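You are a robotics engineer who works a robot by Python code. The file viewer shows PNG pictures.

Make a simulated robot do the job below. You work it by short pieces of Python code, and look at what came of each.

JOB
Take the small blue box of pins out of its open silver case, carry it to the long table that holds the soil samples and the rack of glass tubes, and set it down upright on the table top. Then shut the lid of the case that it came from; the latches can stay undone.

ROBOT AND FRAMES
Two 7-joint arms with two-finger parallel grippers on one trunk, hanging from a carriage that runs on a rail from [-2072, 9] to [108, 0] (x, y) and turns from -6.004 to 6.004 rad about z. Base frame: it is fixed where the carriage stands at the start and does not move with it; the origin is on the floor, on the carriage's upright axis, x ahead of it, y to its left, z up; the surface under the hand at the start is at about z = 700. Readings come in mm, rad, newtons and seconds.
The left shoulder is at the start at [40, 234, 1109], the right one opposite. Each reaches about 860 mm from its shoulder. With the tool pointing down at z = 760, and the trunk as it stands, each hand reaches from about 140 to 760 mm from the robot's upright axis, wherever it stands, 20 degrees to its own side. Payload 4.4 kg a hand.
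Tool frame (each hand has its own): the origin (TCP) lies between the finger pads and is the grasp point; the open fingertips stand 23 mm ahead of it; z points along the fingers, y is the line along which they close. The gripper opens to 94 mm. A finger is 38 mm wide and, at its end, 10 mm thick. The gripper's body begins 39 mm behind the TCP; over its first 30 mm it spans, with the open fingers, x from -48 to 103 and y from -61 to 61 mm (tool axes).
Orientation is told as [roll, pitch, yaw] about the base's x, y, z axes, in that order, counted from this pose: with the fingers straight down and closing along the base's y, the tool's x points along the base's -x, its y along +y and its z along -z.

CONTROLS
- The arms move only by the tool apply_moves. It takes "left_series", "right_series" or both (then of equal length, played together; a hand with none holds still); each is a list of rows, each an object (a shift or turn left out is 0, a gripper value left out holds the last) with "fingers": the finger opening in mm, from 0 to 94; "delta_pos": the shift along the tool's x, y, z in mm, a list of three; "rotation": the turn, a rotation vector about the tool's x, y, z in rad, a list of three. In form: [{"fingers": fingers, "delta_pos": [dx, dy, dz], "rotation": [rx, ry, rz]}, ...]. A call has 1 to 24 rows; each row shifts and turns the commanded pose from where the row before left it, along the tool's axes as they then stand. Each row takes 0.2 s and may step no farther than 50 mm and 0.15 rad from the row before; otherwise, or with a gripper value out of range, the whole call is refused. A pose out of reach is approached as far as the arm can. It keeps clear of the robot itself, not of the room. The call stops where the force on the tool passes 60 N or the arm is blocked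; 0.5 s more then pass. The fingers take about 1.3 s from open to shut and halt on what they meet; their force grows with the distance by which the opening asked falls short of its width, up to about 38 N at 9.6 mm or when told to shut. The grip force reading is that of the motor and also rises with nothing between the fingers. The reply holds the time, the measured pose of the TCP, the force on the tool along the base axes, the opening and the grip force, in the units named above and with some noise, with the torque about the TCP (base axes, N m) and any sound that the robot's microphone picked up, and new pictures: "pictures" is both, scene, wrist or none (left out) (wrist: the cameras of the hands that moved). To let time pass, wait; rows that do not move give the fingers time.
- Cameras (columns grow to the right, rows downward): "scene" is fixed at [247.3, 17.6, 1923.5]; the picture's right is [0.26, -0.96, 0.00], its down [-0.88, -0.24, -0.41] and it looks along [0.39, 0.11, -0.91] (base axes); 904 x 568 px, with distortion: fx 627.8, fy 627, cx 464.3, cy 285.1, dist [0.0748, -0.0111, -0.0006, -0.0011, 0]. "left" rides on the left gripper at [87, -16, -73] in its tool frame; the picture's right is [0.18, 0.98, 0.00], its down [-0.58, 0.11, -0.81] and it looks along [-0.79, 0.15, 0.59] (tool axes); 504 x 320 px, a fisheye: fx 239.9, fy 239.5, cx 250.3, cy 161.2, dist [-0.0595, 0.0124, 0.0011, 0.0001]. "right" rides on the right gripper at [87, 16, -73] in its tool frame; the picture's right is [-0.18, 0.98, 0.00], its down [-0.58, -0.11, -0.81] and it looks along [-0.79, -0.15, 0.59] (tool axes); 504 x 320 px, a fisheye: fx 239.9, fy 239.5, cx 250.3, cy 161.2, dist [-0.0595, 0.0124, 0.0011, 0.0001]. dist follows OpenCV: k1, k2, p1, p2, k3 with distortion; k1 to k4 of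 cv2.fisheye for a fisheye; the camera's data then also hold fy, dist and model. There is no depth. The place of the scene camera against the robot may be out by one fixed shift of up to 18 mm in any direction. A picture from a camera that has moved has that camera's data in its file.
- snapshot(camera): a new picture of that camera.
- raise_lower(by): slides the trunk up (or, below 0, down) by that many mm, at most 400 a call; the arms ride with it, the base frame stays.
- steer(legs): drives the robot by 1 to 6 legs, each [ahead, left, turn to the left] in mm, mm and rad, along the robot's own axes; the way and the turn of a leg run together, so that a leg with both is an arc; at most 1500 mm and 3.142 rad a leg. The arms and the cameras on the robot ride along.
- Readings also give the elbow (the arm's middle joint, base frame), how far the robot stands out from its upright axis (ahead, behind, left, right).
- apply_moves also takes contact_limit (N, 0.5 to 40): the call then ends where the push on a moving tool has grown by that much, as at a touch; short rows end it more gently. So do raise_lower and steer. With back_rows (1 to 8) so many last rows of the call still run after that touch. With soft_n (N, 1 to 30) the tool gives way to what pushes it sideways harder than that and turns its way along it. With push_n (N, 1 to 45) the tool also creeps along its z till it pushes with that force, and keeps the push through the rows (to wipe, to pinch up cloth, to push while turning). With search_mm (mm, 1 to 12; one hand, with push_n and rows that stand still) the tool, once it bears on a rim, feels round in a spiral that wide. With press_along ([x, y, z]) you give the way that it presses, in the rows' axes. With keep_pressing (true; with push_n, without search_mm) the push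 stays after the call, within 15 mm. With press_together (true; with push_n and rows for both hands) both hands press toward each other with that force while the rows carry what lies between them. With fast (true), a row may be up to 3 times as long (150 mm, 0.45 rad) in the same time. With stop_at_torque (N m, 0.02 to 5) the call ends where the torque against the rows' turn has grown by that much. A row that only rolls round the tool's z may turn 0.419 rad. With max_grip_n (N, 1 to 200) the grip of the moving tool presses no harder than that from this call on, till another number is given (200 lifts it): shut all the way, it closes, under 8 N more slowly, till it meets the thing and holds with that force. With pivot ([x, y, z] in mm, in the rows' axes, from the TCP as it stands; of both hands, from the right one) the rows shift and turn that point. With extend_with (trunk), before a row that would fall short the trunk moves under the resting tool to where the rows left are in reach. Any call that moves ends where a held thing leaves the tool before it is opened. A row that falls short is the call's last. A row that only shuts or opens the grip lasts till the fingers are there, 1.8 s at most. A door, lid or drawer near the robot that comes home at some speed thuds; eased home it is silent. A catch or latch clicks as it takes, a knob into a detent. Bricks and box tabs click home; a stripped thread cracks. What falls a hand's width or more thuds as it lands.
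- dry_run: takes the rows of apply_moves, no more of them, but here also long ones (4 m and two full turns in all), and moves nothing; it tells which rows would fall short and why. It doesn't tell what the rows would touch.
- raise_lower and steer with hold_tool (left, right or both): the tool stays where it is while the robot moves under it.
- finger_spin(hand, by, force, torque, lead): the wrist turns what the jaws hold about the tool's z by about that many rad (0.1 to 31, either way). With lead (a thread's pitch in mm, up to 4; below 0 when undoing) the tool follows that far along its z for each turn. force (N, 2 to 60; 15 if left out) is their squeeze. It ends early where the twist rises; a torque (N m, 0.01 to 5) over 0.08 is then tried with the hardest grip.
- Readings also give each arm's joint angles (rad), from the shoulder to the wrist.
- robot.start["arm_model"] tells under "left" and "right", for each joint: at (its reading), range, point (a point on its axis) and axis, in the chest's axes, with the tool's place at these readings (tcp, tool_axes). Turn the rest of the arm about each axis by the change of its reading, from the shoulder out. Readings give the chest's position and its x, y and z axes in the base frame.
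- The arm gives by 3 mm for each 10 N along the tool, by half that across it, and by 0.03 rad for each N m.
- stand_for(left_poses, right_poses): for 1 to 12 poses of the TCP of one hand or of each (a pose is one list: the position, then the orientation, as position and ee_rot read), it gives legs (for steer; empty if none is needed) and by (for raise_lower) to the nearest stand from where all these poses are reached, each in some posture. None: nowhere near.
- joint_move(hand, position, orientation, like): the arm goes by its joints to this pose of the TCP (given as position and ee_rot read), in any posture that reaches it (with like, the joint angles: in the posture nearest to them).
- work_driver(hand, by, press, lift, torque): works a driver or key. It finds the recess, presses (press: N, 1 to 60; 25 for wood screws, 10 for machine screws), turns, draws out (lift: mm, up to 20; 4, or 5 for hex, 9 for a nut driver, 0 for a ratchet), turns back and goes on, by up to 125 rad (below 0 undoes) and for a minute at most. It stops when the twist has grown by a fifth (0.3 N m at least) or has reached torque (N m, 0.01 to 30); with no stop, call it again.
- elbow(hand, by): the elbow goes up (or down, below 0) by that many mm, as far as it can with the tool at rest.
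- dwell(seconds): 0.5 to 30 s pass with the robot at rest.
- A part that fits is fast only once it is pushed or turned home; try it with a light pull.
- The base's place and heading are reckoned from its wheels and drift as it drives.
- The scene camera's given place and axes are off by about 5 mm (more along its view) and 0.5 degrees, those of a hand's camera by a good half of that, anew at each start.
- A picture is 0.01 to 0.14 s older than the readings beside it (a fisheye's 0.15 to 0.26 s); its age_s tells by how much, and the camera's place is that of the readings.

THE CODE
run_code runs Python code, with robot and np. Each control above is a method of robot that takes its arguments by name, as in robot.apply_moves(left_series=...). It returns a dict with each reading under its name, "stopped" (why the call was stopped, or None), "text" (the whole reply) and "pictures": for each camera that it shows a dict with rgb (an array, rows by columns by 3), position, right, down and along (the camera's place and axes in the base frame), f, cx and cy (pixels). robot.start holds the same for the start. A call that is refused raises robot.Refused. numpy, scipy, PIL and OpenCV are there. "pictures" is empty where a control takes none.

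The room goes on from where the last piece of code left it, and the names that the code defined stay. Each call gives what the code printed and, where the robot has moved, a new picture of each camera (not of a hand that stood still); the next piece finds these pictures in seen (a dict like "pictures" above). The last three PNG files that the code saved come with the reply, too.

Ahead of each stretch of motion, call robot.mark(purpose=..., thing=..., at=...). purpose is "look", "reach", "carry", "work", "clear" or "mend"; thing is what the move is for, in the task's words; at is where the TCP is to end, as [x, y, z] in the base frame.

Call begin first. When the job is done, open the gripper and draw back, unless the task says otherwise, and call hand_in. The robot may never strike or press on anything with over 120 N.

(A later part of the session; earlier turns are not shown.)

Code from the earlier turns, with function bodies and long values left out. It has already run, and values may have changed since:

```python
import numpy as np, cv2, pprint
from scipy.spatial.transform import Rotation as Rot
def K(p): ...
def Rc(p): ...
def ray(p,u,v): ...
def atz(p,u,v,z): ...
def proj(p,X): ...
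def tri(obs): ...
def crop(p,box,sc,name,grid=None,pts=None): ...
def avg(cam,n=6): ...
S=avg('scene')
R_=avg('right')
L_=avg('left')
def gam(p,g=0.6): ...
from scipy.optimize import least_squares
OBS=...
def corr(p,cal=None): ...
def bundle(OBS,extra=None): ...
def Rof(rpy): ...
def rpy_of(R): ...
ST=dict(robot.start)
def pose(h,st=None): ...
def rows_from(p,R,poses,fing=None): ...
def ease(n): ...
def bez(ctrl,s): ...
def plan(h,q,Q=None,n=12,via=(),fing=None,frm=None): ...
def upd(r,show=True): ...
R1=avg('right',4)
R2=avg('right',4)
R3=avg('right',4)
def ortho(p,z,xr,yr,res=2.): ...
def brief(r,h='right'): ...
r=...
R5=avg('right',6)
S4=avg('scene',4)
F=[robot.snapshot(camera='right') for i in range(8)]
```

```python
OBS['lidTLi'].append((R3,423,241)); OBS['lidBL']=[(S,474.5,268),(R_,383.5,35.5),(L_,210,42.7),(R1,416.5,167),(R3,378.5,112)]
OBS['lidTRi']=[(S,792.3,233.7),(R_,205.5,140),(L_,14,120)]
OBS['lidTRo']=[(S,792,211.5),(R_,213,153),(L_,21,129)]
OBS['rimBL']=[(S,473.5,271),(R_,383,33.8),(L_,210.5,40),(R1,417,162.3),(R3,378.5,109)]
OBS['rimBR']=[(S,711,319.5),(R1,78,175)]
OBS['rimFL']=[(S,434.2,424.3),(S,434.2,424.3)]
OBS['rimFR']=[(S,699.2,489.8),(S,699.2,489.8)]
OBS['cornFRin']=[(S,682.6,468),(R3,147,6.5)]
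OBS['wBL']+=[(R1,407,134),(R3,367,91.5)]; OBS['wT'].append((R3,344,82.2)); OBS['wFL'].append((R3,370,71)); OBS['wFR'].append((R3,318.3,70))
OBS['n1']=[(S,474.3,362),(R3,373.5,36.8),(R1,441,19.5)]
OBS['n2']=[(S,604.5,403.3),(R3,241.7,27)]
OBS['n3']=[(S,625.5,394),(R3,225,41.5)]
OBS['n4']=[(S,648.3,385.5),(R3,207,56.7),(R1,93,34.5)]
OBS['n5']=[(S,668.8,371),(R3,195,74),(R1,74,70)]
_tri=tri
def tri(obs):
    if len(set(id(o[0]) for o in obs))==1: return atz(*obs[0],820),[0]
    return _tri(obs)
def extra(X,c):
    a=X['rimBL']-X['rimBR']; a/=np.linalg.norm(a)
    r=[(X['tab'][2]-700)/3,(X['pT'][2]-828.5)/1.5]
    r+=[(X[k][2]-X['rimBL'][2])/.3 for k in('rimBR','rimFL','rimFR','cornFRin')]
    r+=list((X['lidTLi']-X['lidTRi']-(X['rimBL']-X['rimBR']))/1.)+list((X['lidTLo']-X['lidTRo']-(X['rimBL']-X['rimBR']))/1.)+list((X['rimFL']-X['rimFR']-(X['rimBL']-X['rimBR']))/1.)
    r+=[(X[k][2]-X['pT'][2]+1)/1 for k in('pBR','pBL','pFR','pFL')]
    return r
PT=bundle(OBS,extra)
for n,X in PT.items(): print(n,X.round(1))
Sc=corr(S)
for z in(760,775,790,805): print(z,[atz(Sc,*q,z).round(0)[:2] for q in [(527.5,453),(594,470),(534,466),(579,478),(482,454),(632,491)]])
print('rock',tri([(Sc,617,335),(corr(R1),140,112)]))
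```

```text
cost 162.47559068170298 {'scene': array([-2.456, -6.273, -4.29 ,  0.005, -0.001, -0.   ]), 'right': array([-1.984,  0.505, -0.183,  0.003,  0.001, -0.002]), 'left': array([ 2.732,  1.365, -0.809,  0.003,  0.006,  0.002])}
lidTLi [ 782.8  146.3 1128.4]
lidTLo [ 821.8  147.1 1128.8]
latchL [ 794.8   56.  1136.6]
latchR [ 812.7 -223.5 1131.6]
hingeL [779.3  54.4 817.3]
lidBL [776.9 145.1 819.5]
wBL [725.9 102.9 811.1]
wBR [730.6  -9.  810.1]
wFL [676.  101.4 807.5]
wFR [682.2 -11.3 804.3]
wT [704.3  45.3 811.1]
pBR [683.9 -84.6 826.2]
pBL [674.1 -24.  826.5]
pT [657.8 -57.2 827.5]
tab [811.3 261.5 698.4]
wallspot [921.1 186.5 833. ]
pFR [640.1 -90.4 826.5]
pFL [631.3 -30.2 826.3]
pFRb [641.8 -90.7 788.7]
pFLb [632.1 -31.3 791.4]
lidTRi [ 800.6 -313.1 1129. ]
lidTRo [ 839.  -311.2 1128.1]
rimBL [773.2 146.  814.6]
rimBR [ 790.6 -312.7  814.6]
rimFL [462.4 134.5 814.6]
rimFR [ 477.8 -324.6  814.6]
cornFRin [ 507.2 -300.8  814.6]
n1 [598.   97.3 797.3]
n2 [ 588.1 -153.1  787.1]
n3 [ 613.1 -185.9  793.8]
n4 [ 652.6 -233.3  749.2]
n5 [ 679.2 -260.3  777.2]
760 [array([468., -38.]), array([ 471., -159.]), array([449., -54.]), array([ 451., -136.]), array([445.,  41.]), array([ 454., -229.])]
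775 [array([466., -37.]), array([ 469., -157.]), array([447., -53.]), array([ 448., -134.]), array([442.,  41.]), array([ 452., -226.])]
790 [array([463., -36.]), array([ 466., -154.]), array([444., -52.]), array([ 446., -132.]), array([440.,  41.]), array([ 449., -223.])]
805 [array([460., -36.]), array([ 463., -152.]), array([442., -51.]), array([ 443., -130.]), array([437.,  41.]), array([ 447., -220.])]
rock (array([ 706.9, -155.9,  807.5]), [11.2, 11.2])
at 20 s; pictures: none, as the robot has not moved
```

```python
OBS['n3']=[(S,625.5,394),(R3,225,41.5),(R1,93,34.5)]
OBS['n4']=[(S,648.3,385.5),(R3,207,56.7),(R1,74,70)]
OBS['n5']=[(S,668.8,371),(R3,195,74),(R1,70,103)]
OBS['n6']=[(S,686.7,354),(R1,70,131)]
PT=bundle(OBS,extra)
for n,X in PT.items(): print(n,X.round(1),[np.linalg.norm(proj(corr(p),X)[0]-[u,v]).round(1).item() for p,u,v in OBS[n]])
```

```text
cost 55.26441188065316 {'scene': array([-1.465, -3.618, -6.515,  0.009, -0.001, -0.002]), 'right': array([-2.365,  0.769, -0.487,  0.001,  0.   , -0.001]), 'left': array([ 2.913,  1.921, -0.92 ,  0.001,  0.006,  0.002])}
lidTLi [ 783.8  146.3 1128.8] [0.6, 0.8, 2.4, 2.3]
lidTLo [ 822.9  147.3 1129.2] [0.2, 0.3, 0.4]
latchL [ 795.7   55.8 1137.1] [0.2, 0.3]
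latchR [ 814.1 -224.4 1131.9] [0.4, 1.8, 0.2]
hingeL [781.   54.4 817.1] [0.1, 0.2, 0.1]
lidBL [778.2 145.3 819.8] [0.4, 0.2, 0.1, 0.3, 1.2]
wBL [727.1 103.1 811.3] [0.7, 0.2, 0.3, 0.2, 0.8]
wBR [732.2  -9.1 809.6] [0.1, 0.4, 0.5, 0.2]
wFL [677.3 101.4 807.5] [1.0, 0.2, 0.2, 0.6]
wFR [683.5 -11.5 804.4] [0.8, 0.2, 0.6, 0.9]
wT [705.7  45.2 811.1] [0.0, 0.1, 0.1, 0.1]
pBR [685.5 -85.3 825.2] [0.2, 0.2, 0.6, 0.2]
pBL [675.5 -24.  825.5] [0.6, 0.2]
pT [659.  -57.6 826.5] [0.3, 0.2, 0.1]
tab [813.  262.  698.4] [0.2, 0.6, 0.1]
wallspot [921.9 186.8 834.6] [0.0, 0.0]
pFR [641.2 -91.1 825.5] [0.2, 0.1]
pFL [632.2 -30.3 825.4] [0.4, 0.1]
pFRb [643.5 -91.8 785.6] [0.4, 0.1]
pFLb [632.5 -31.6 791.9] [0.1, 0.1]
lidTRi [ 801.8 -314.1 1129.3] [0.6, 0.1, 0.2]
lidTRo [ 840.3 -312.2 1128.5] [0.3, 0.1, 1.7]
rimBL [774.1 146.  815. ] [0.6, 0.4, 0.7, 0.2, 0.9]
rimBR [ 791.5 -313.7  815. ] [0.8, 0.3]
rimFL [462.9 134.1 815. ] [0.2, 0.2]
rimFR [ 479.1 -325.7  815. ] [0.2, 0.2]
cornFRin [ 508.  -300.2  815. ] [3.1, 2.8]
n1 [598.4  96.9 798. ] [0.3, 0.3, 0.1]
n2 [ 589.4 -153.7  787. ] [0.3, 0.3]
n3 [ 614.3 -186.4  795. ] [0.3, 0.3, 0.2]
n4 [ 641.7 -224.3  796. ] [0.7, 0.6, 0.2]
n5 [ 679.7 -256.5  794.7] [0.5, 0.7, 0.3]
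n6 [ 719.1 -282.7  798.1] [0.3, 0.2]
at 20 s; pictures: none, as the robot has not moved
```

```python
H=np.array([786.5,-84,816.]);psi=0.037;U=np.array([np.cos(psi),np.sin(psi),0]);Z=np.array([0,0,1.]);A=np.cross(Z,U);RL=314.5
def lidpose(phi,g,d,w,off=0,lat=0):
    phi,g=np.radians([phi,g]); E=H+RL*(-U*np.cos(phi)+Z*np.sin(phi))+A*lat
    zt=U*np.cos(g)-Z*np.sin(g); m=U*np.sin(g)+Z*np.cos(g)
    return E-(23-d)*zt+(w/2-off)*m, np.stack([np.cross(m,zt),m,zt],1)
M=robot.start['arm_model']['right']
def fk(q):
    R=np.eye(3);t=np.zeros(3);pts=[]
    for i in range(7):
        ax=np.array(M['axis'][i]);p=np.array(M['point'][i]);Ri=Rot.from_rotvec(ax/np.linalg.norm(ax)*(q[i]-M['at'][i])).as_matrix()
        pts.append(R@p+t); t=R@(p-Ri@p)+t;R=R@Ri
    return R@np.array(M['tcp'])+t,R@np.array(M['tool_axes']).T,pts
lo,hi=np.array(M['range']).T
def ik(p,R,q0):
    def f(q):
        a,B,_=fk(q);return np.r_[a-p,300*Rot.from_matrix(R.T@B).as_rotvec(),1.0*(q-q0),0.3*((q-(lo+hi)/2)/((hi-lo)/2))**3]
    s=least_squares(f,np.clip(q0,lo+1e-3,hi-1e-3),bounds=(lo,hi));return s.x,np.linalg.norm(s.fun[:6])
arc=[lidpose(91,86,-35,68,14)]+[lidpose(f,np.interp(f,[4,91],[40,86]),25,68) for f in(91,75,60,45,30,15,4)]
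print(rpy_of(arc[1][1]),arc[0][0],arc[1][0],arc[-1][0])
for bx,hd in((0,0.7),(0,0.9),(0,0.5),(100,0.2)):
    C=Rot.from_euler('z',hd).as_matrix();c=np.array([bx,0,1109.]);q=np.array([2.1,.5,-1.86,1.2,-1.1,1.7,-0.8]);print('stand',bx,hd)
    for p,R in arc:
        q,e=ik(C.T@(p-c),C.T@R,q);print(q.round(2),round(e,1),(C@fk(q)[2][3]+c).round(0))
print(robot.stand_for(right_poses=[[*p.tolist(),*rpy_of(R).tolist()] for p,R in arc])['text'])
```

```text
[ 0.07   0.    -1.534] [ 807.88   -83.209 1189.706] [ 826.018  -82.537 1130.829] [496.352 -94.74  862.698]
stand 0 0.7
[ 2.21  0.9  -2.04  0.84 -1.36  1.81 -1.03] 0.0 [ 522. -229. 1249.]
[ 2.11  0.93 -2.03  0.86 -1.36  1.7  -1.04] 0.0 [ 531. -230. 1223.]
[ 2.25  1.21 -1.99  1.51 -1.53  1.68 -0.67] 0.0 [ 501. -329. 1199.]
[ 2.28  1.39 -1.96  1.93 -1.68  1.68 -0.42] 0.0 [ 477. -379. 1163.]
[ 2.24  1.52 -1.96  2.28 -1.86  1.67 -0.2 ] 0.0 [ 457. -408. 1130.]
[ 2.05  1.58 -1.99  2.51 -2.15  1.62  0.  ] 6.9 [ 445. -421. 1110.]
[ 1.48  1.51 -1.81  2.51 -2.57  1.53  0.22] 44.8 [ 461. -404. 1097.]
[ 1.86  1.29 -2.57  2.51 -2.86  1.57  0.61] 38.1 [ 505. -345. 1119.]
stand 0 0.9
[ 2.39  1.24 -1.99  1.05 -1.58  1.96 -0.96] 0.0 [ 547. -241. 1210.]
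[ 2.29  1.28 -2.01  1.07 -1.57  1.84 -0.96] 0.0 [ 551. -246. 1188.]
[ 2.37  1.53 -1.9   1.63 -1.7   1.91 -0.67] 0.0 [ 524. -316. 1134.]
[ 2.36  1.7  -1.84  2.04 -1.77  1.93 -0.47] 0.0 [ 497. -354. 1089.]
[ 2.29  1.85 -1.84  2.38 -1.9   1.9  -0.31] 0.0 [ 465. -383. 1053.]
[ 1.95  1.92 -1.78  2.51 -2.11  1.68 -0.19] 36.1 [ 436. -410. 1066.]
[ 1.22  1.85 -1.65  2.51 -2.59  1.33  0.21] 75.4 [ 454. -398. 1132.]
[-1.12  2.57 -0.26  2.51 -2.86  1.43  1.69] 68.7 [ 555.  -17. 1216.]
stand 0 0.5
[ 2.01  0.47 -1.99  0.34 -1.26  1.8  -1.27] 0.0 [ 496. -159. 1246.]
[ 1.92  0.49 -1.98  0.36 -1.26  1.71 -1.27] 0.0 [ 507. -162. 1216.]
[ 2.12  0.89 -1.96  1.32 -1.42  1.55 -0.73] 0.0 [ 477. -317. 1233.]
[ 2.16  1.07 -1.96  1.79 -1.59  1.5  -0.43] 0.0 [ 453. -378. 1214.]
[ 2.14  1.19 -1.97  2.14 -1.82  1.48 -0.17] 0.0 [ 438. -411. 1188.]
[ 2.02  1.24 -2.03  2.41 -2.13  1.48  0.1 ] 0.0 [ 436. -421. 1161.]
[ 1.75  1.2  -2.08  2.51 -2.56  1.54  0.33] 5.8 [ 451. -407. 1123.]
[ 1.76  1.06 -2.41  2.51 -2.86  1.58  0.62] 0.0 [ 477. -366. 1124.]
stand 100 0.2
[ 2.05  0.32 -1.9   0.78 -1.17  1.73 -0.99] 0.0 [ 525. -246. 1269.]
[ 1.97  0.33 -1.91  0.8  -1.2   1.64 -0.99] 0.0 [ 537. -247. 1240.]
[ 2.09  0.59 -1.91  1.47 -1.32  1.47 -0.6 ] 0.0 [ 505. -346. 1263.]
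[ 2.14  0.73 -1.91  1.89 -1.5   1.39 -0.29] 0.0 [ 483. -394. 1261.]
[ 2.12  0.79 -1.93  2.23 -1.75  1.37  0.03] 0.0 [ 478. -414. 1247.]
[ 1.99  0.78 -1.99  2.48 -2.09  1.45  0.35] 0.0 [ 495. -406. 1215.]
[ 1.66  0.7  -1.99  2.51 -2.49  1.67  0.49] 24.0 [ 527. -378. 1124.]
[ 1.42  0.68 -2.06  2.51 -2.86  1.81  0.52] 14.6 [ 525. -371. 1049.]
legs: [[-0.1, -76.0, 0.0]]
by: 300.0
at 20 s; pictures: scene
```

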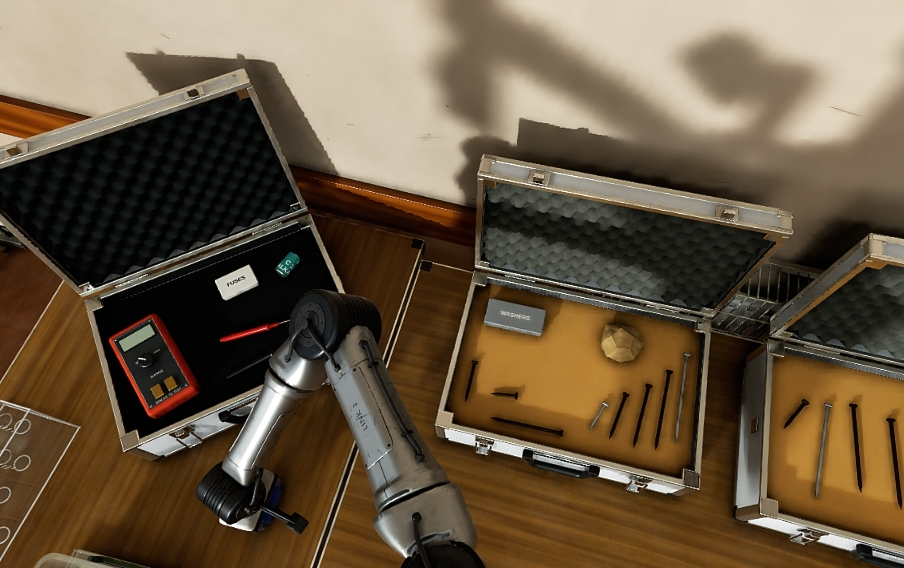

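```python
arc=[lidpose(91,82,-35,68,14)]+[lidpose(f,np.interp(f,[4,91],[40,82]),25,68) for f in(91,75,60,45,30,15,4)]
arc.append((arc[-1][0]-70*U,arc[-1][1]))
for bx,hd,dz in((0,0.5,250),(0,0.6,250),(0,0.6,300),(0,0.8,320),(0,0.45,200)):
    C=Rot.from_euler('z',hd).as_matrix();c=np.array([bx,0,1109.+dz]);q=np.array([1.6,.5,-1.9,1.2,-1.3,1.3,-1.0]);print('stand',bx,hd,dz)
    for p,R in arc:
        q,e=ik(C.T@(p-c),C.T@R,q);print(q.round(2),round(e,1),(C@fk(q)[2][3]+c).round(0))
```

```text
stand 0 0.5 250
[ 1.74  0.79 -1.95  1.02 -1.42  1.31 -0.9 ] 0.0 [ 513. -266. 1394.]
[ 1.6   0.7  -1.92  0.82 -1.4   1.23 -1.  ] 0.0 [ 520. -234. 1358.]
[ 1.67  0.97 -1.95  1.47 -1.73  1.14 -0.54] 0.0 [ 494. -330. 1371.]
[ 1.62  1.1  -1.96  1.85 -2.06  1.13 -0.19] 0.0 [ 474. -373. 1357.]
[ 1.48  1.14 -1.98  2.07 -2.43  1.17  0.13] 0.0 [ 464. -387. 1330.]
[ 1.27  1.09 -2.02  2.15 -2.81  1.26  0.4 ] 0.0 [ 463. -377. 1288.]
[ 1.46  0.69 -2.57  2.04 -2.86  1.33  0.96] 32.5 [ 514. -243. 1301.]
[ 1.3   0.54 -2.57  1.87 -2.86  1.42  1.08] 52.1 [ 506. -194. 1245.]
[ 1.21  0.47 -2.57  1.99 -2.86  1.64  1.18] 54.3 [ 494. -173. 1215.]
stand 0 0.6 250
[ 1.77  0.97 -1.95  1.15 -1.47  1.32 -0.84] 0.0 [ 523. -280. 1394.]
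[ 1.63  0.9  -1.93  0.98 -1.45  1.22 -0.93] 0.0 [ 532. -252. 1364.]
[ 1.68  1.14 -1.94  1.57 -1.77  1.16 -0.51] 0.0 [ 502. -338. 1368.]
[ 1.62  1.26 -1.96  1.92 -2.09  1.15 -0.18] 0.0 [ 480. -377. 1355.]
[ 1.47  1.29 -1.99  2.14 -2.47  1.18  0.15] 0.0 [ 472. -387. 1333.]
[ 1.25  1.21 -2.04  2.21 -2.86  1.27  0.46] 0.0 [ 477. -371. 1296.]
[ 1.44  0.8  -2.57  2.09 -2.86  1.38  0.98] 40.8 [ 531. -230. 1298.]
[ 1.27  0.62 -2.57  1.91 -2.86  1.48  1.13] 57.4 [ 522. -175. 1241.]
[ 1.17  0.54 -2.57  2.02 -2.86  1.7   1.25] 56.9 [ 508. -151. 1206.]
stand 0 0.6 300
[ 1.68  0.96 -1.97  1.13 -1.48  1.22 -0.84] 0.0 [ 526. -275. 1424.]
[ 1.54  0.87 -1.93  0.93 -1.43  1.14 -0.95] 0.0 [ 534. -242. 1389.]
[ 1.58  1.11 -1.95  1.52 -1.81  1.06 -0.49] 0.0 [ 506. -328. 1400.]
[ 1.5   1.22 -1.96  1.87 -2.17  1.06 -0.12] 0.0 [ 486. -365. 1387.]
[ 1.34  1.23 -1.98  2.06 -2.57  1.11  0.22] 0.0 [ 479. -373. 1362.]
[ 1.55  0.95 -2.57  2.08 -2.86  1.15  0.82] 11.0 [ 522. -284. 1378.]
[ 1.33  0.7  -2.57  1.93 -2.86  1.33  1.05] 46.5 [ 527. -200. 1313.]
[ 1.16  0.55 -2.57  1.73 -2.86  1.41  1.18] 59.3 [ 507. -156. 1253.]
[ 1.07  0.48 -2.57  1.84 -2.86  1.61  1.28] 59.3 [ 491. -138. 1224.]
stand 0 0.8 320
[ 1.67  1.3  -1.94  1.32 -1.58  1.21 -0.78] 0.0 [ 539. -289. 1431.]
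[ 1.52  1.21 -1.94  1.13 -1.5   1.08 -0.87] 0.0 [ 551. -256. 1410.]
[ 1.52  1.42 -1.93  1.65 -1.88  1.03 -0.44] 0.0 [ 517. -329. 1414.]
[ 1.43  1.51 -1.97  1.96 -2.26  1.01 -0.06] 0.0 [ 498. -358. 1409.]
[ 1.26  1.47 -2.04  2.13 -2.7   1.05  0.36] 0.0 [ 501. -351. 1396.]
[ 1.48  1.17 -2.57  2.11 -2.86  1.18  0.84] 34.8 [ 549. -256. 1388.]
[ 1.21  0.82 -2.57  1.93 -2.86  1.4   1.19] 61.3 [ 552. -145. 1310.]
[ 1.03  0.65 -2.57  1.71 -2.86  1.47  1.35] 63.6 [ 523. -103. 1246.]
[ 0.94  0.56 -2.57  1.8  -2.86  1.67  1.46] 57.6 [ 500.  -86. 1214.]
stand 0 0.45 200
[ 1.79  0.69 -1.93  0.93 -1.39  1.39 -0.95] 0.0 [ 504. -257. 1365.]
[ 1.67  0.62 -1.91  0.75 -1.38  1.32 -1.04] 0.0 [ 512. -227. 1329.]
[ 1.75  0.9  -1.94  1.45 -1.66  1.21 -0.58] 0.0 [ 486. -331. 1344.]
[ 1.73  1.04 -1.95  1.84 -1.96  1.19 -0.25] 0.0 [ 465. -378. 1331.]
[ 1.61  1.1  -1.98  2.1  -2.31  1.22  0.06] 0.0 [ 454. -396. 1304.]
[ 1.41  1.07 -2.02  2.21 -2.69  1.3   0.33] 0.0 [ 454. -391. 1263.]
[ 1.58  0.72 -2.57  2.15 -2.86  1.34  0.89] 18.7 [ 504. -277. 1285.]
[ 1.42  0.57 -2.57  2.01 -2.86  1.44  1.02] 43.2 [ 505. -224. 1235.]
[ 1.33  0.49 -2.57  2.13 -2.86  1.67  1.13] 46.3 [ 499. -198. 1203.]
at 20 s; pictures: none, as the robot has not moved
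```

```python
import time
def rod(a,t):
    Kx=np.array([[0,-a[2],a[1]],[a[2],0,-a[0]],[-a[1],a[0],0]]);return np.eye(3)+np.sin(t)*Kx+(1-np.cos(t))*Kx@Kx
AM={h:{k:np.array(v) for k,v in robot.start['arm_model'][h].items()} for h in('left','right')}
for h in AM: AM[h]['axis']=AM[h]['axis']/np.linalg.norm(AM[h]['axis'],axis=1)[:,None]
def fk(h,q):
    M=AM[h];R=np.eye(3);t=np.zeros(3);pts=[];axs=[]
    for i in range(7):
        p=M['point'][i];Ri=rod(M['axis'][i],q[i]-M['at'][i]);pts.append(R@p+t);axs.append(R@M['axis'][i]);t=R@(p-Ri@p)+t;R=R@Ri
    return R@M['tcp']+t,R@M['tool_axes'].T,np.array(pts),np.array(axs)
def ik(h,p,R,q):
    lo,hi=AM[h]['range'].T;q=np.array(q,float)
    for it in range(40):
        a,B,pts,axs=fk(h,q);e=np.r_[p-a,300*Rot.from_matrix(R@B.T).as_rotvec()];n=np.linalg.norm(e)
        if n<.3:break
        J=np.vstack([np.cross(axs,a-pts).T,300*axs.T]);e*=min(1,40/n)
        q=np.clip(q+J.T@np.linalg.solve(J@J.T+100*np.eye(6),e),lo,hi)
    return q,n
FL=np.diag([-1.,-1,1])
def mkarc(g0,g1,lat,flip):
    arc=[lidpose(91,g0,-35,68,14,lat)]+[lidpose(f,np.interp(f,[4,91],[g1,g0]),25,68,0,lat) for f in(91,60,30,4)]
    arc.append((arc[-1][0]-60*U,arc[-1][1]))
    return [(p,R@FL if flip else R) for p,R in arc]
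def test(h,bx,hd,dz,arc,q,show=False):
    C=Rot.from_euler('z',hd).as_matrix();c=np.array([bx,0,1109.+dz]);lo,hi=AM[h]['range'].T;mm=9
    for p,R in arc:
        q,e=ik(h,C.T@(p-c),C.T@R,q);m=min((q-lo).min(),(hi-q).min(),q[3]-.35)-e/100;mm=min(mm,m)
        if show:print(q.round(2),round(e,1),(C@fk(h,q)[2][3]+c).round(0))
    return mm
t=time.time();res=[]
for h,flip,q0 in(('right',0,[1.6,.5,-1.9,1.2,-1.3,1.3,-1.0]),('left',0,ST['left_joint angles']),('left',1,ST['left_joint angles'])):
    out=[]
    for bx,hd in((0,.5),(100,0),(100,.15),(100,.3)):
        hd*=1 if h=='right' else -1
        for dz in(0,100,200):
            for lat in(0,70):
                out.append((round(test(h,bx,hd,dz,mkarc(80,45,lat,flip),q0),2).item(),bx,hd,dz,lat))
    print(h,flip,sorted(out)[::-1][:12])
print(time.time()-t)
```

```text
right 0 [(0.12, 100, 0.15, 100, 70), (0.1, 100, 0.3, 100, 70), (0.1, 100, 0, 100, 70), (0.01, 0, 0.5, 100, 70), (-0.0, 100, 0, 200, 70), (-0.01, 100, 0.3, 200, 70), (-0.01, 100, 0.15, 200, 70), (-0.02, 100, 0.15, 0, 70), (-0.03, 100, 0, 100, 0), (-0.07, 100, 0.15, 100, 0), (-0.08, 0, 0.5, 200, 70), (-0.1, 100, 0.3, 100, 0)]
left 0 [(0.28, 0, -0.5, 200, 70), (0.27, 0, -0.5, 100, 70), (0.26, 100, -0.3, 0, 0), (0.25, 100, -0.15, 100, 70), (0.25, 100, -0.3, 100, 0), (0.21, 100, -0.3, 200, 70), (0.18, 100, -0.15, 200, 70), (0.18, 100, -0.3, 200, 0), (0.14, 100, -0.15, 0, 70), (0.14, 100, -0.3, 100, 70), (0.12, 100, -0.15, 200, 0), (0.06, 100, -0.3, 0, 70)]
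left 1 [(-0.4, 0, -0.5, 200, 70), (-0.57, 100, 0, 200, 70), (-0.87, 100, -0.15, 200, 70), (-0.95, 100, -0.3, 200, 70), (-1.16, 0, -0.5, 100, 70), (-1.18, 100, -0.15, 200, 0), (-1.22, 100, -0.3, 200, 0), (-1.26, 100, 0, 100, 70), (-1.36, 0, -0.5, 0, 70), (-1.65, 100, -0.3, 100, 70), (-1.87, 100, -0.15, 100, 70), (-1.89, 100, 0, 0, 0)]
1.879746913909912
at 20 s; pictures: none, as the robot has not moved
```

```python
for hd in(-.45,-.5,-.55,-.6,-.65):
    print(hd,[round(test('left',0,hd,dz,mkarc(80,45,15,0),ST['left_joint angles']),2).item() for dz in(0,50,100,150,200)])
test('left',0,-.55,100,mkarc(80,45,15,0),ST['left_joint angles'],True)
test('left',0,-.55,0,mkarc(78,45,15,0),ST['left_joint angles'],True)
print(robot.dry_run(right_series=plan('right',[250,440,980],None,8,via=[[276,405,860]]))['text'])
```

```text
-0.45 [-1.55, -0.54, -0.05, -14.69, -15.5]
-0.5 [-10.21, -0.08, -0.13, 0.05, 0.07]
-0.55 [-0.13, 0.02, 0.19, 0.25, 0.26]
-0.6 [0.0, 0.23, 0.27, 0.27, 0.27]
-0.65 [0.13, 0.2, 0.25, 0.28, 0.27]
[ 1.88  0.48 -1.87  0.7   1.74 -1.56 -0.79] 0.0 [ 516.  128. 1306.]
[ 1.77  0.42 -1.87  0.54  1.74 -1.48 -0.89] 0.1 [ 520.  103. 1270.]
[ 1.95  0.75 -2.01  1.69  1.43 -1.34 -0.05] 0.0 [ 516.  235. 1305.]
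[ 1.82  0.68 -2.14  2.11  0.97 -1.41  0.58] 0.0 [ 527.  202. 1268.]
[ 1.52  0.49 -2.28  2.05  0.58 -1.55  0.92] 0.0 [ 528.  133. 1173.]
[ 1.47  0.41 -2.26  2.15  0.6  -1.71  1.03] 0.0 [ 521.  104. 1153.]
[ 1.98  0.31 -1.88  0.36  1.75 -1.7  -0.97] 0.3 [ 492.   76. 1245.]
[ 1.86  0.22 -1.87  0.12  1.74 -1.63 -1.11] 3.1 [ 491.   37. 1205.]
[ 1.45 -0.4  -0.69  0.03  2.86 -2.01 -3.  ] 990.1 [ 358. -138. 1094.]
[ 1.37 -0.4  -0.08  0.19  2.86 -2.01 -2.7 ] 919.8 [ 371. -127. 1071.]
[ 0.89 -0.4   1.13  1.63  2.86 -0.99 -0.47] 720.4 [337. -73. 896.]
[ 2.24 -0.4   2.57  2.51  2.86  0.4  -0.22] 311.7 [ 336.  -85. 1308.]
every row is in reach
at 20 s; pictures: scene
```

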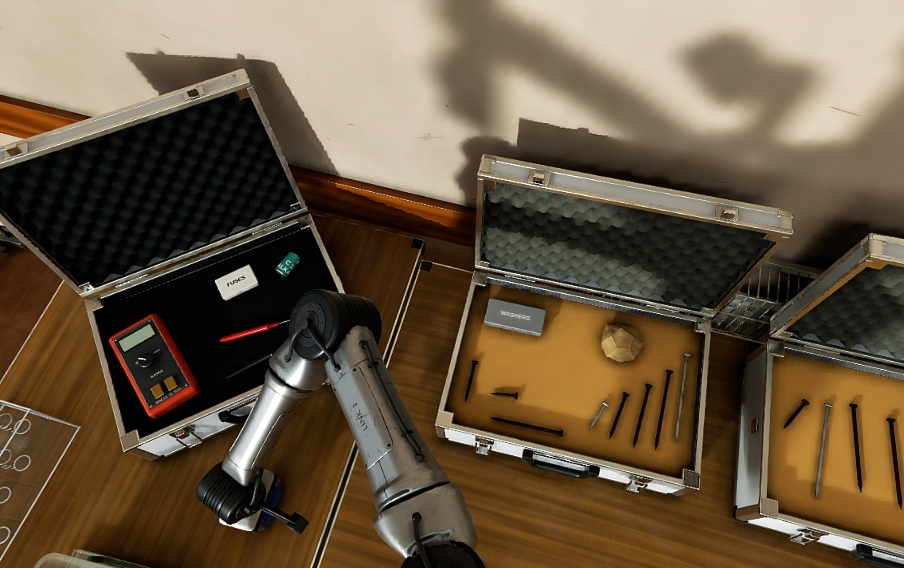

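```python
robot.mark(purpose='clear',thing='small blue box of pins',at=[250,430,980])
r=upd(robot.apply_moves(right_series=[{'fingers':84}]),False);brief(r)
assert r['right_gripper_width']>78
r=upd(robot.apply_moves(right_series=plan('right',[250,430,980],None,9,via=[[276,405,870]])))
```

```text
20.9 None ('position', [275.9, 405.5, 724.9]) ('ee_rot', [0.001, 0.001, 1.578]) ('force', [-0.5, 0.0, -0.4]) ('ft_torque', [0.01, -0.02, -0.02]) ('gripper_width', 84.3) ('gripper_force', 0.0)
time: 23.1
left_position: [-209.2, 584.3, 1328.9]
left_ee_rot: [0.0, 0.001, 1.567]
left_force: [0.1, 0.4, -0.1]
left_ft_torque: [0.01, 0.02, 0.0]
left_gripper_width: 93.7
left_gripper_force: 0.1
left_joint angles: [2.274, 0.346, -1.813, 0.841, 2.07, -2.012, 0.527]
left_elbow: [-333.0, 321.4, 1337.2]
right_position: [247.8, 431.4, 978.8]
right_ee_rot: [0.0, 0.001, 1.578]
right_force: [-0.4, -1.2, -0.9]
right_ft_torque: [-0.01, 0.03, 0.02]
right_gripper_width: 84.3
right_gripper_force: 0.1
right_joint angles: [1.953, 0.958, -1.937, 2.14, -1.412, 1.415, -2.023]
right_elbow: [525.9, 264.8, 1188.4]
right joints allow a turn about the tool's z of: [5.061, -0.873]
trunk travel left (down, up): [-246.0, 524.0]
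robot x, y, heading: [-1.8, 1.5, 1.57]
stands out: [638.0, 94.0, 409.0, 598.0]
chest position: [-0.3, -0.5, 1109.5]
chest axes: [[0.0031, 1.0, 0.0], [-1.0, 0.0031, 0.0], [0.0, 0.0, 1.0]]
at 23 s; pictures: scene, right
```

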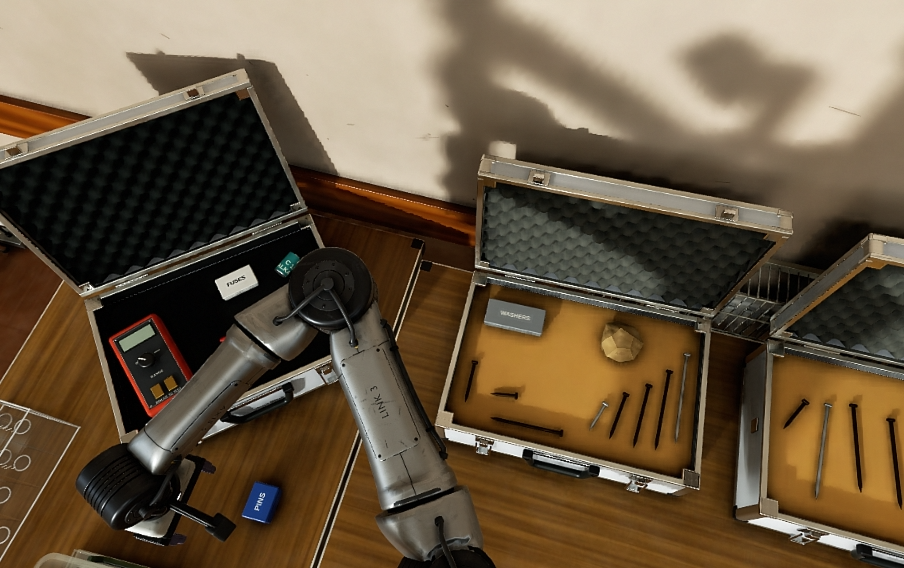

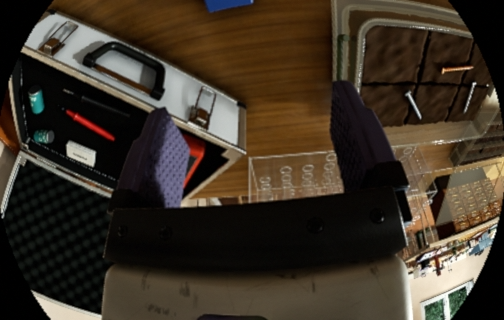

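```python
S5=avg('scene',4);S5['cam']='scene'
robot.mark(purpose='reach',thing='lid of the case',at=[599,-167,1428])
r=upd(robot.raise_lower(by=100),False);brief(r,'left')
assert r['stopped'] is None
r=upd(robot.steer(legs=[[0,0,-2.19]]))
```

```text
24.9 None ('position', [-209.6, 584.1, 1426.7]) ('ee_rot', [0.0, 0.001, 1.567]) ('force', [0.8, 0.0, 0.3]) ('ft_torque', [-0.02, 0.0, -0.01]) ('gripper_width', 93.7) ('gripper_force', 0.1)
time: 30.3
left_position: [603.0, -154.7, 1427.0]
left_ee_rot: [0.001, 0.001, -0.6]
left_force: [0.4, 0.3, -0.3]
left_ft_torque: [-0.01, 0.04, -0.01]
left_gripper_width: 93.7
left_gripper_force: 0.1
left_joint angles: [2.272, 0.347, -1.815, 0.848, 2.072, -2.009, 0.531]
left_elbow: [453.5, 95.0, 1436.6]
right_position: [217.4, -445.6, 1078.4]
right_ee_rot: [0.002, 0.0, -0.588]
right_force: [-0.2, -0.3, 0.3]
right_ft_torque: [0.0, 0.05, 0.01]
right_gripper_width: 84.3
right_gripper_force: 0.1
right_joint angles: [1.958, 0.958, -1.948, 2.142, -1.414, 1.407, -2.023]
right_elbow: [-73.8, -579.6, 1286.1]
trunk travel left (down, up): [-346.0, 424.0]
robot x, y, heading: [3.1, -0.4, -0.602]
stands out: [638.0, 94.0, 410.0, 599.0]
chest position: [-0.4, 0.4, 1209.3]
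chest axes: [[0.8255, -0.5644, -0.0001], [0.5644, 0.8255, -0.0002], [0.0001, 0.0001, 1.0]]
at 30 s; pictures: scene, right, left
```

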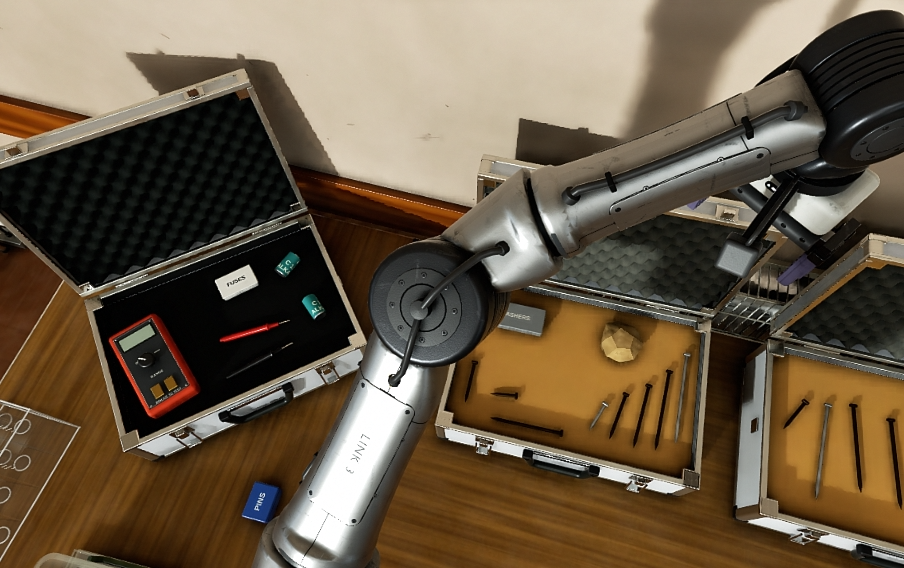

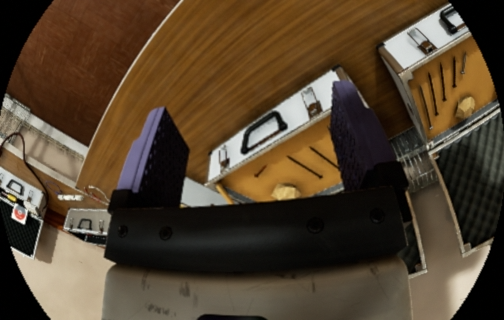

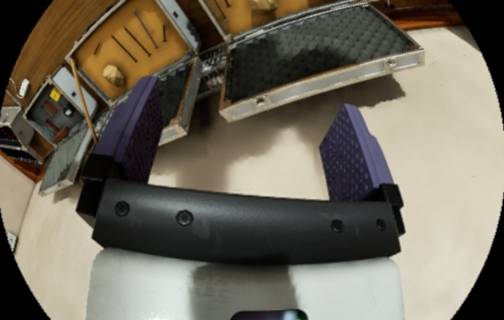

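```python
L6=avg('left',6);L6['cam']='left';R6=avg('right',6);R6['cam']='right'
ks=['lidTLi','lidTLo','lidTRi','lidTRo','rimBL','rimBR','rimFL','rimFR','latchL','latchR','n3','n4','n5']
X=np.array([PT[k] for k in ks])
crop(gam(L6,.7),(190,0,450,140),6,'a.png',10,proj(corr(L6),X))
crop(gam(R6,.7),(360,0,504,170),8,'b.png',10,proj(corr(R6),X))
print(atz(corr(S5),260.5,502,728))
def gam_(f): return np.interp(f,[4,91],[45,82])
W=70
pre=lidpose(91.2,82,-25,W,14,10); ins=lidpose(91.2,82,30,W,20,10)
print(pre[0],ins[0])
ps=[pre,ins]+[lidpose(f,gam_(f),27,80,0,10) for f in np.linspace(85,4,12)]
ps.append((ps[-1][0]-60*U,ps[-1][1]))
print(robot.dry_run(left_series=rows_from(*pose('left'),ps))['text'])
```

```text
[266.706 403.882 728.   ]
[ 806.818  -73.241 1180.887] [ 808.529  -73.178 1125.587]
every row is in reach
at 30 s; pictures: scene, a.png, b.png
```

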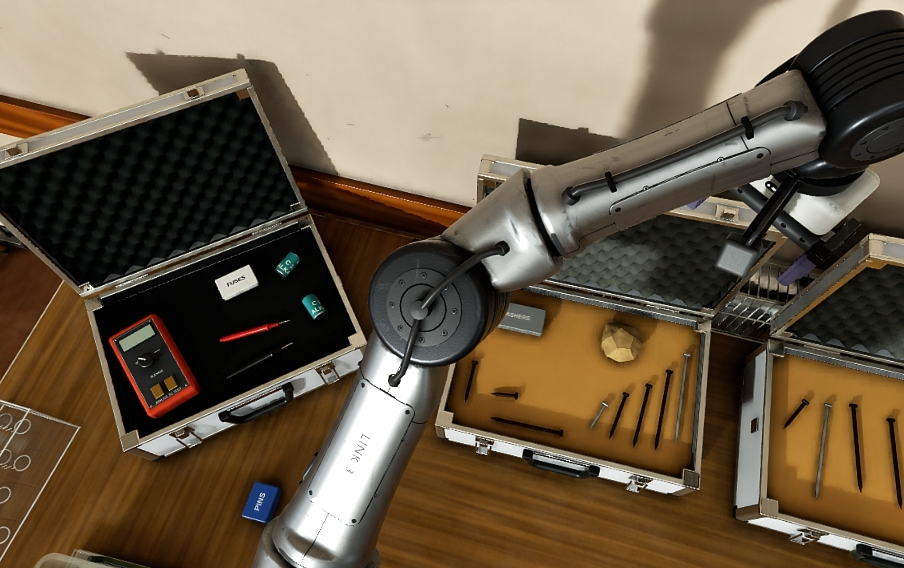

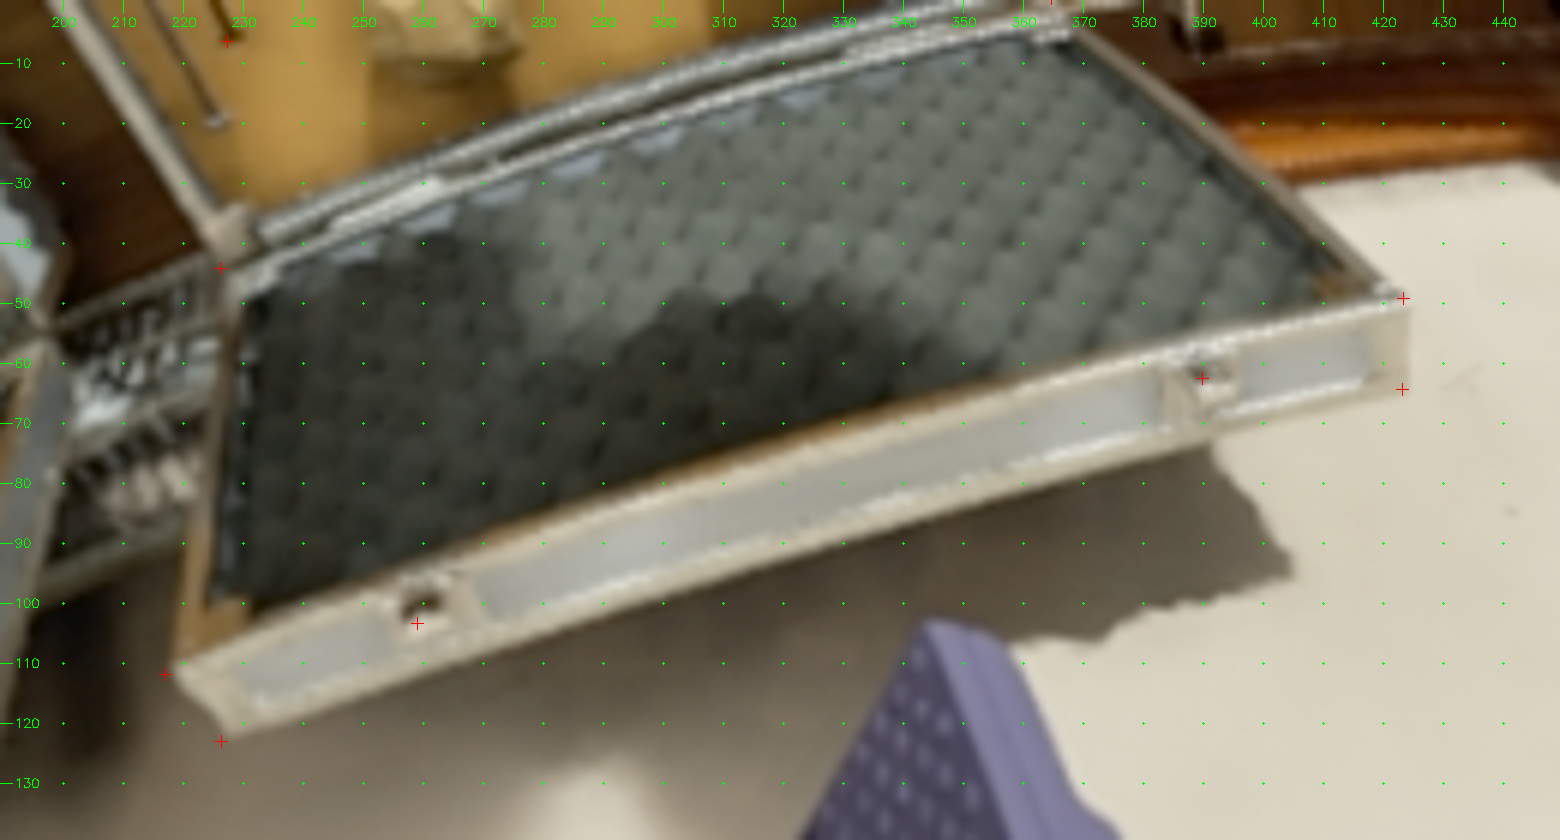

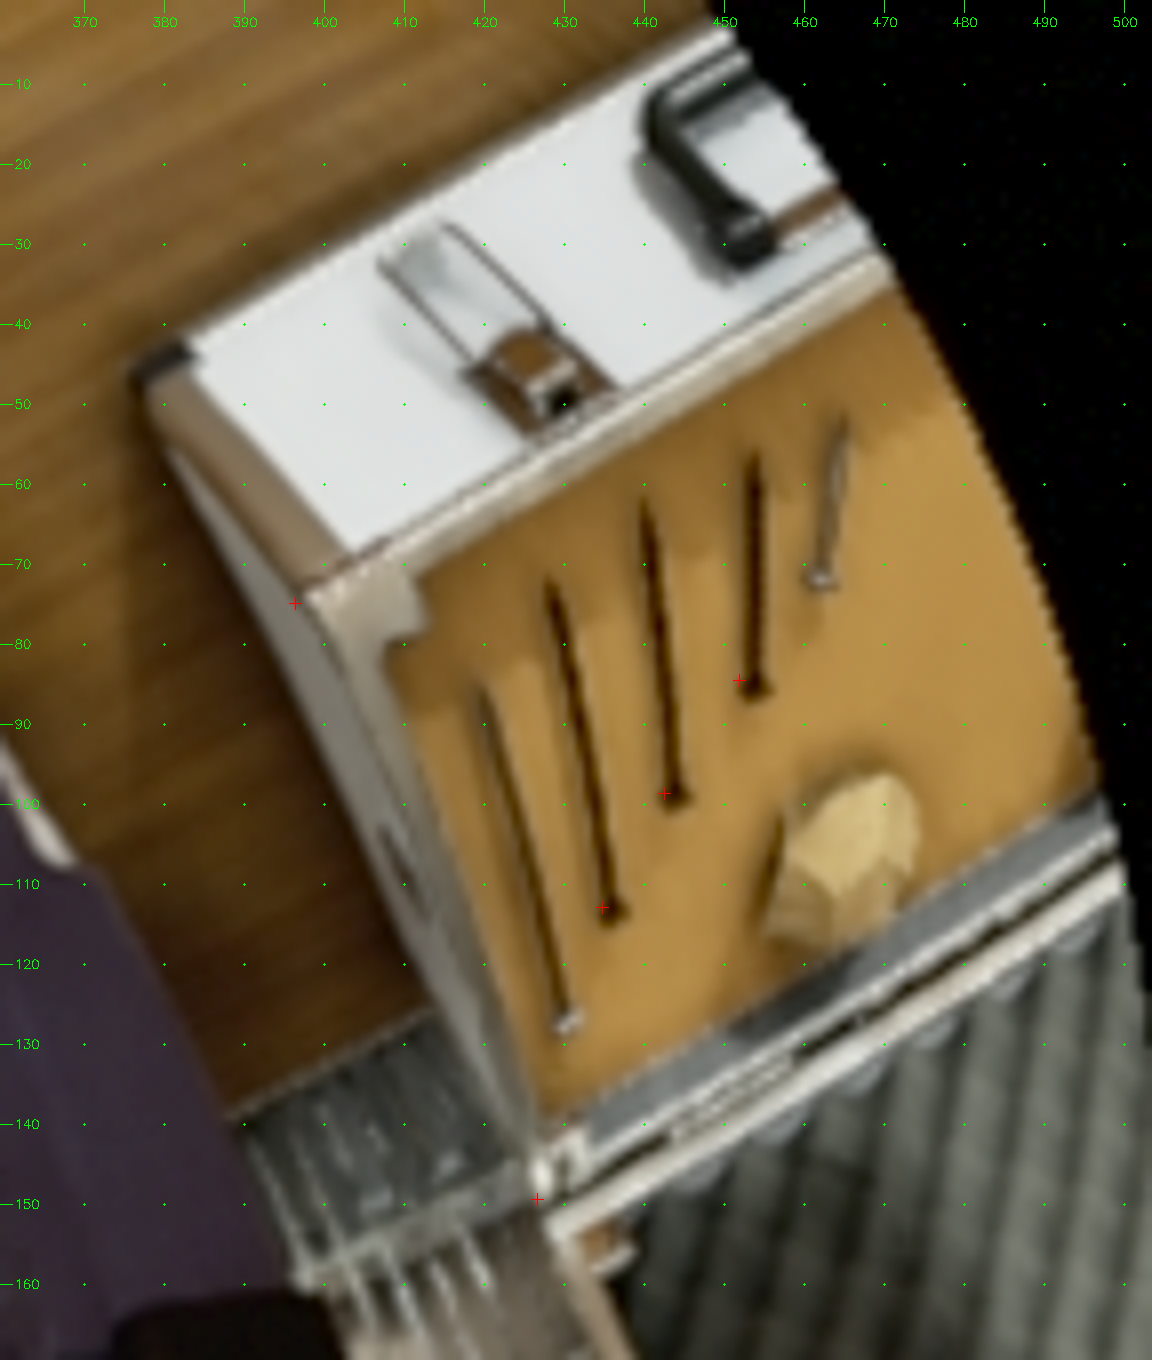

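```python
robot.mark(purpose='reach',thing='lid of the case',at=ins[0].round(0).tolist())
r=upd(robot.apply_moves(left_series=plan('left',pre[0],pre[1],14,via=[[770,-85,1290]],fing=W)))
L7=avg('left',6);L7['cam']='left'
def seg(a,b,n=24): return np.linspace(a,b,n)
crop(gam(L7,.7),(0,0,504,320),3,'a.png',20,proj(corr(L7),np.vstack([seg(PT['lidTLi'],PT['lidTRi']),seg(PT['lidTLo'],PT['lidTRo']),seg(PT['rimFL'],PT['rimFR'])])))
```

```text
time: 33.4
left_position: [805.5, -72.8, 1181.1]
left_ee_rot: [0.143, -0.002, -1.528]
left_force: [0.1, 0.0, 0.2]
left_ft_torque: [0.05, 0.03, 0.01]
left_gripper_width: 70.0
left_gripper_force: 0.1
left_joint angles: [1.878, 0.545, -1.881, 0.733, 1.754, -1.566, -0.773]
left_elbow: [526.9, 125.9, 1298.9]
right_position: [217.7, -445.5, 1078.4]
right_ee_rot: [0.002, 0.0, -0.588]
right_force: [0.3, -0.3, 0.4]
right_ft_torque: [0.0, -0.01, -0.01]
right_gripper_width: 84.3
right_gripper_force: 0.1
right_joint angles: [1.958, 0.958, -1.948, 2.142, -1.414, 1.407, -2.023]
right_elbow: [-73.8, -579.6, 1286.1]
left joints allow a turn about the tool's z of: [2.094, -3.84]
trunk travel left (down, up): [-346.0, 424.0]
robot x, y, heading: [3.1, -0.3, -0.6]
stands out: [757.0, 94.0, 475.0, 599.0]
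chest position: [-0.3, 0.5, 1209.4]
chest axes: [[0.8258, -0.564, 0.0], [0.564, 0.8258, -0.0001], [0.0, 0.0001, 1.0]]
at 33 s; pictures: scene, left, a.png
```

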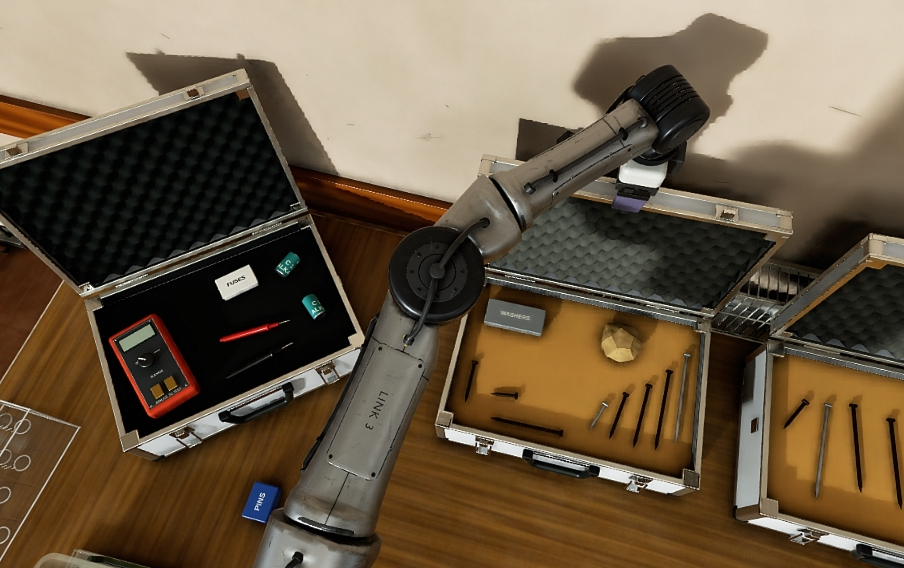

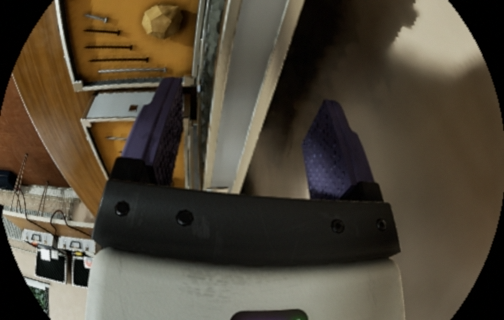

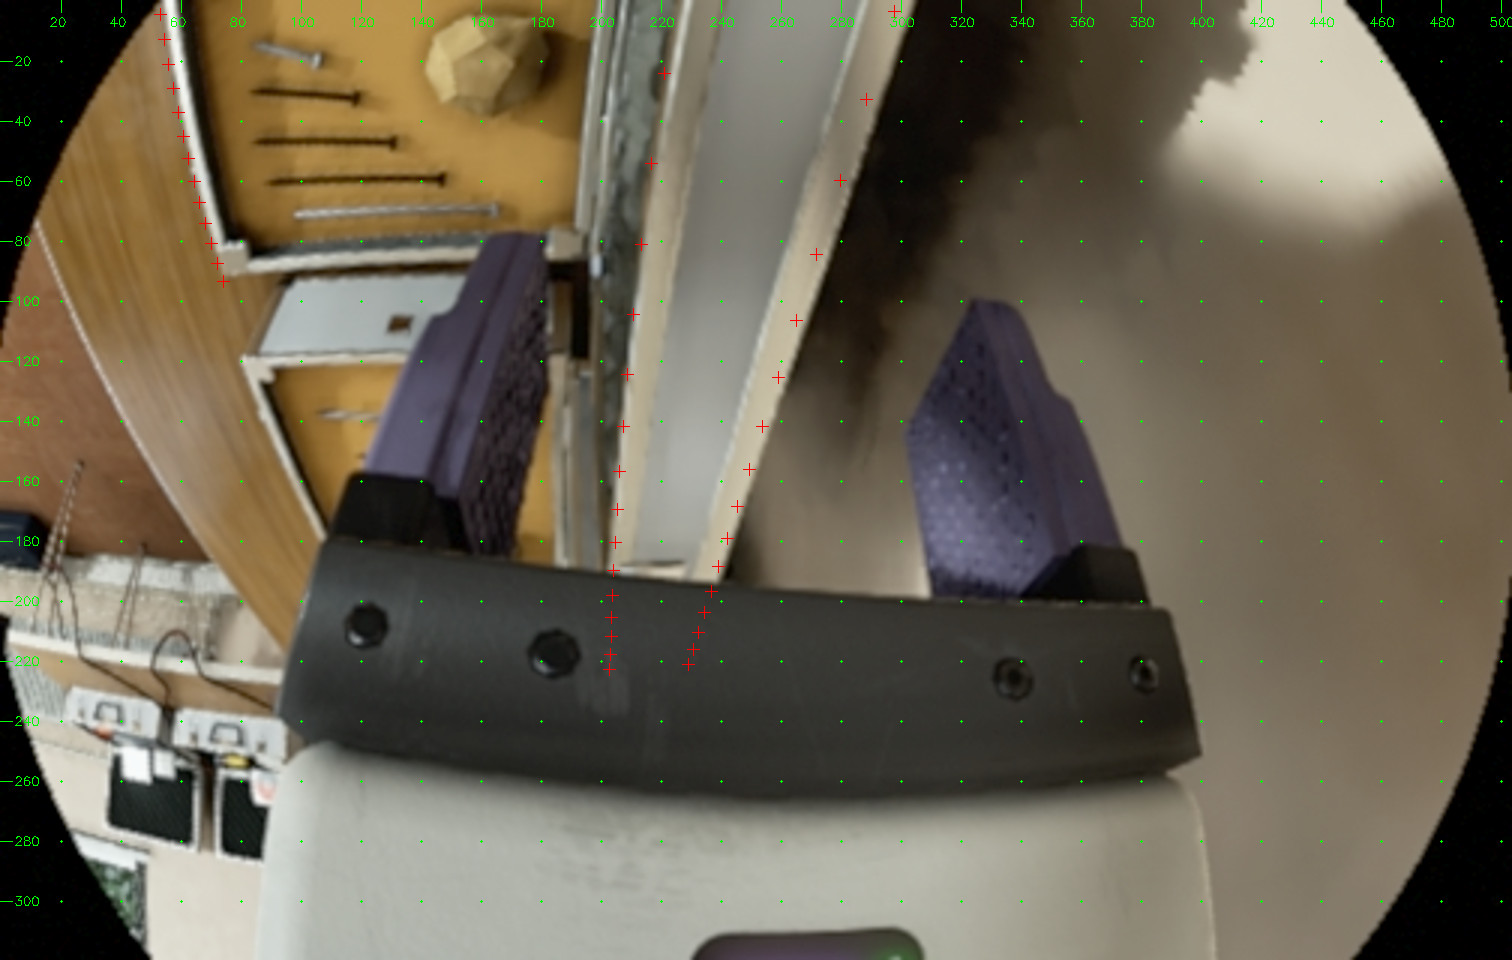

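```python
ins=lidpose(91.2,82,30,W,21,10)
r=upd(robot.apply_moves(left_series=plan('left',ins[0],ins[1],5)),False);brief(r,'left')
assert r['stopped'] is None and np.linalg.norm(r['left_force'])<4
def gam_(f): return np.interp(f,[4,91.2],[42,82])
fs=np.linspace(91.2,77,14)[1:]
ps=[lidpose(f,gam_(f),np.interp(f,[77,91.2],[28,30]),W,np.interp(f,[77,91.2],[12,21]),10) for f in fs]
robot.mark(purpose='work',thing='lid of the case',at=lidpose(4,42,22,80,0,10)[0].round(0).tolist())
r=upd(robot.apply_moves(left_series=rows_from(*pose('left'),ps,fing=56),contact_limit=12))
L8=avg('left',4);L8['cam']='left'
def lidpts(phi,n=24,T=41):
    f=np.radians(phi);E=H+RL*(-U*np.cos(f)+Z*np.sin(f));N=U*np.sin(f)+Z*np.cos(f)
    return np.vstack([seg(E+230*A,E-230*A,n),seg(E+230*A+T*N,E-230*A+T*N,n)])
crop(gam(L8,.7),(0,0,504,320),3,'a.png',20,proj(corr(L8),np.vstack([lidpts(77),seg(PT['rimFL'],PT['rimFR'])])))
```

```text
34.9 None ('position', [807.6, -74.3, 1123.9]) ('ee_rot', [0.137, -0.003, -1.538]) ('force', [0.0, 0.0, -0.3]) ('ft_torque', [0.0, -0.01, 0.02]) ('gripper_width', 70.0) ('gripper_force', 0.1)
time: 38.0
left_position: [739.3, -75.5, 1125.7]
left_ee_rot: [0.253, 0.005, -1.535]
left_force: [0.9, -0.7, 0.0]
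left_ft_torque: [-0.02, 0.0, 0.01]
left_gripper_width: 56.0
left_gripper_force: 0.3
left_joint angles: [1.93, 0.733, -1.983, 1.314, 1.634, -1.388, -0.393]
left_elbow: [529.2, 201.5, 1302.6]
right_position: [217.8, -445.4, 1078.5]
right_ee_rot: [0.002, 0.0, -0.588]
right_force: [0.5, 0.2, -0.3]
right_ft_torque: [-0.02, 0.04, -0.02]
right_gripper_width: 84.3
right_gripper_force: 0.1
right_joint angles: [1.96, 0.958, -1.948, 2.142, -1.412, 1.408, -2.023]
right_elbow: [-73.3, -584.3, 1286.2]
left joints allow a turn about the tool's z of: [2.618, -3.316]
trunk travel left (down, up): [-346.0, 424.0]
robot x, y, heading: [3.1, -0.3, -0.6]
stands out: [699.0, 94.0, 543.0, 599.0]
chest position: [-0.8, -0.3, 1208.6]
chest axes: [[0.8258, -0.564, 0.0001], [0.564, 0.8258, 0.0], [-0.0001, 0.0, 1.0]]
at 38 s; pictures: scene, left, a.png
```

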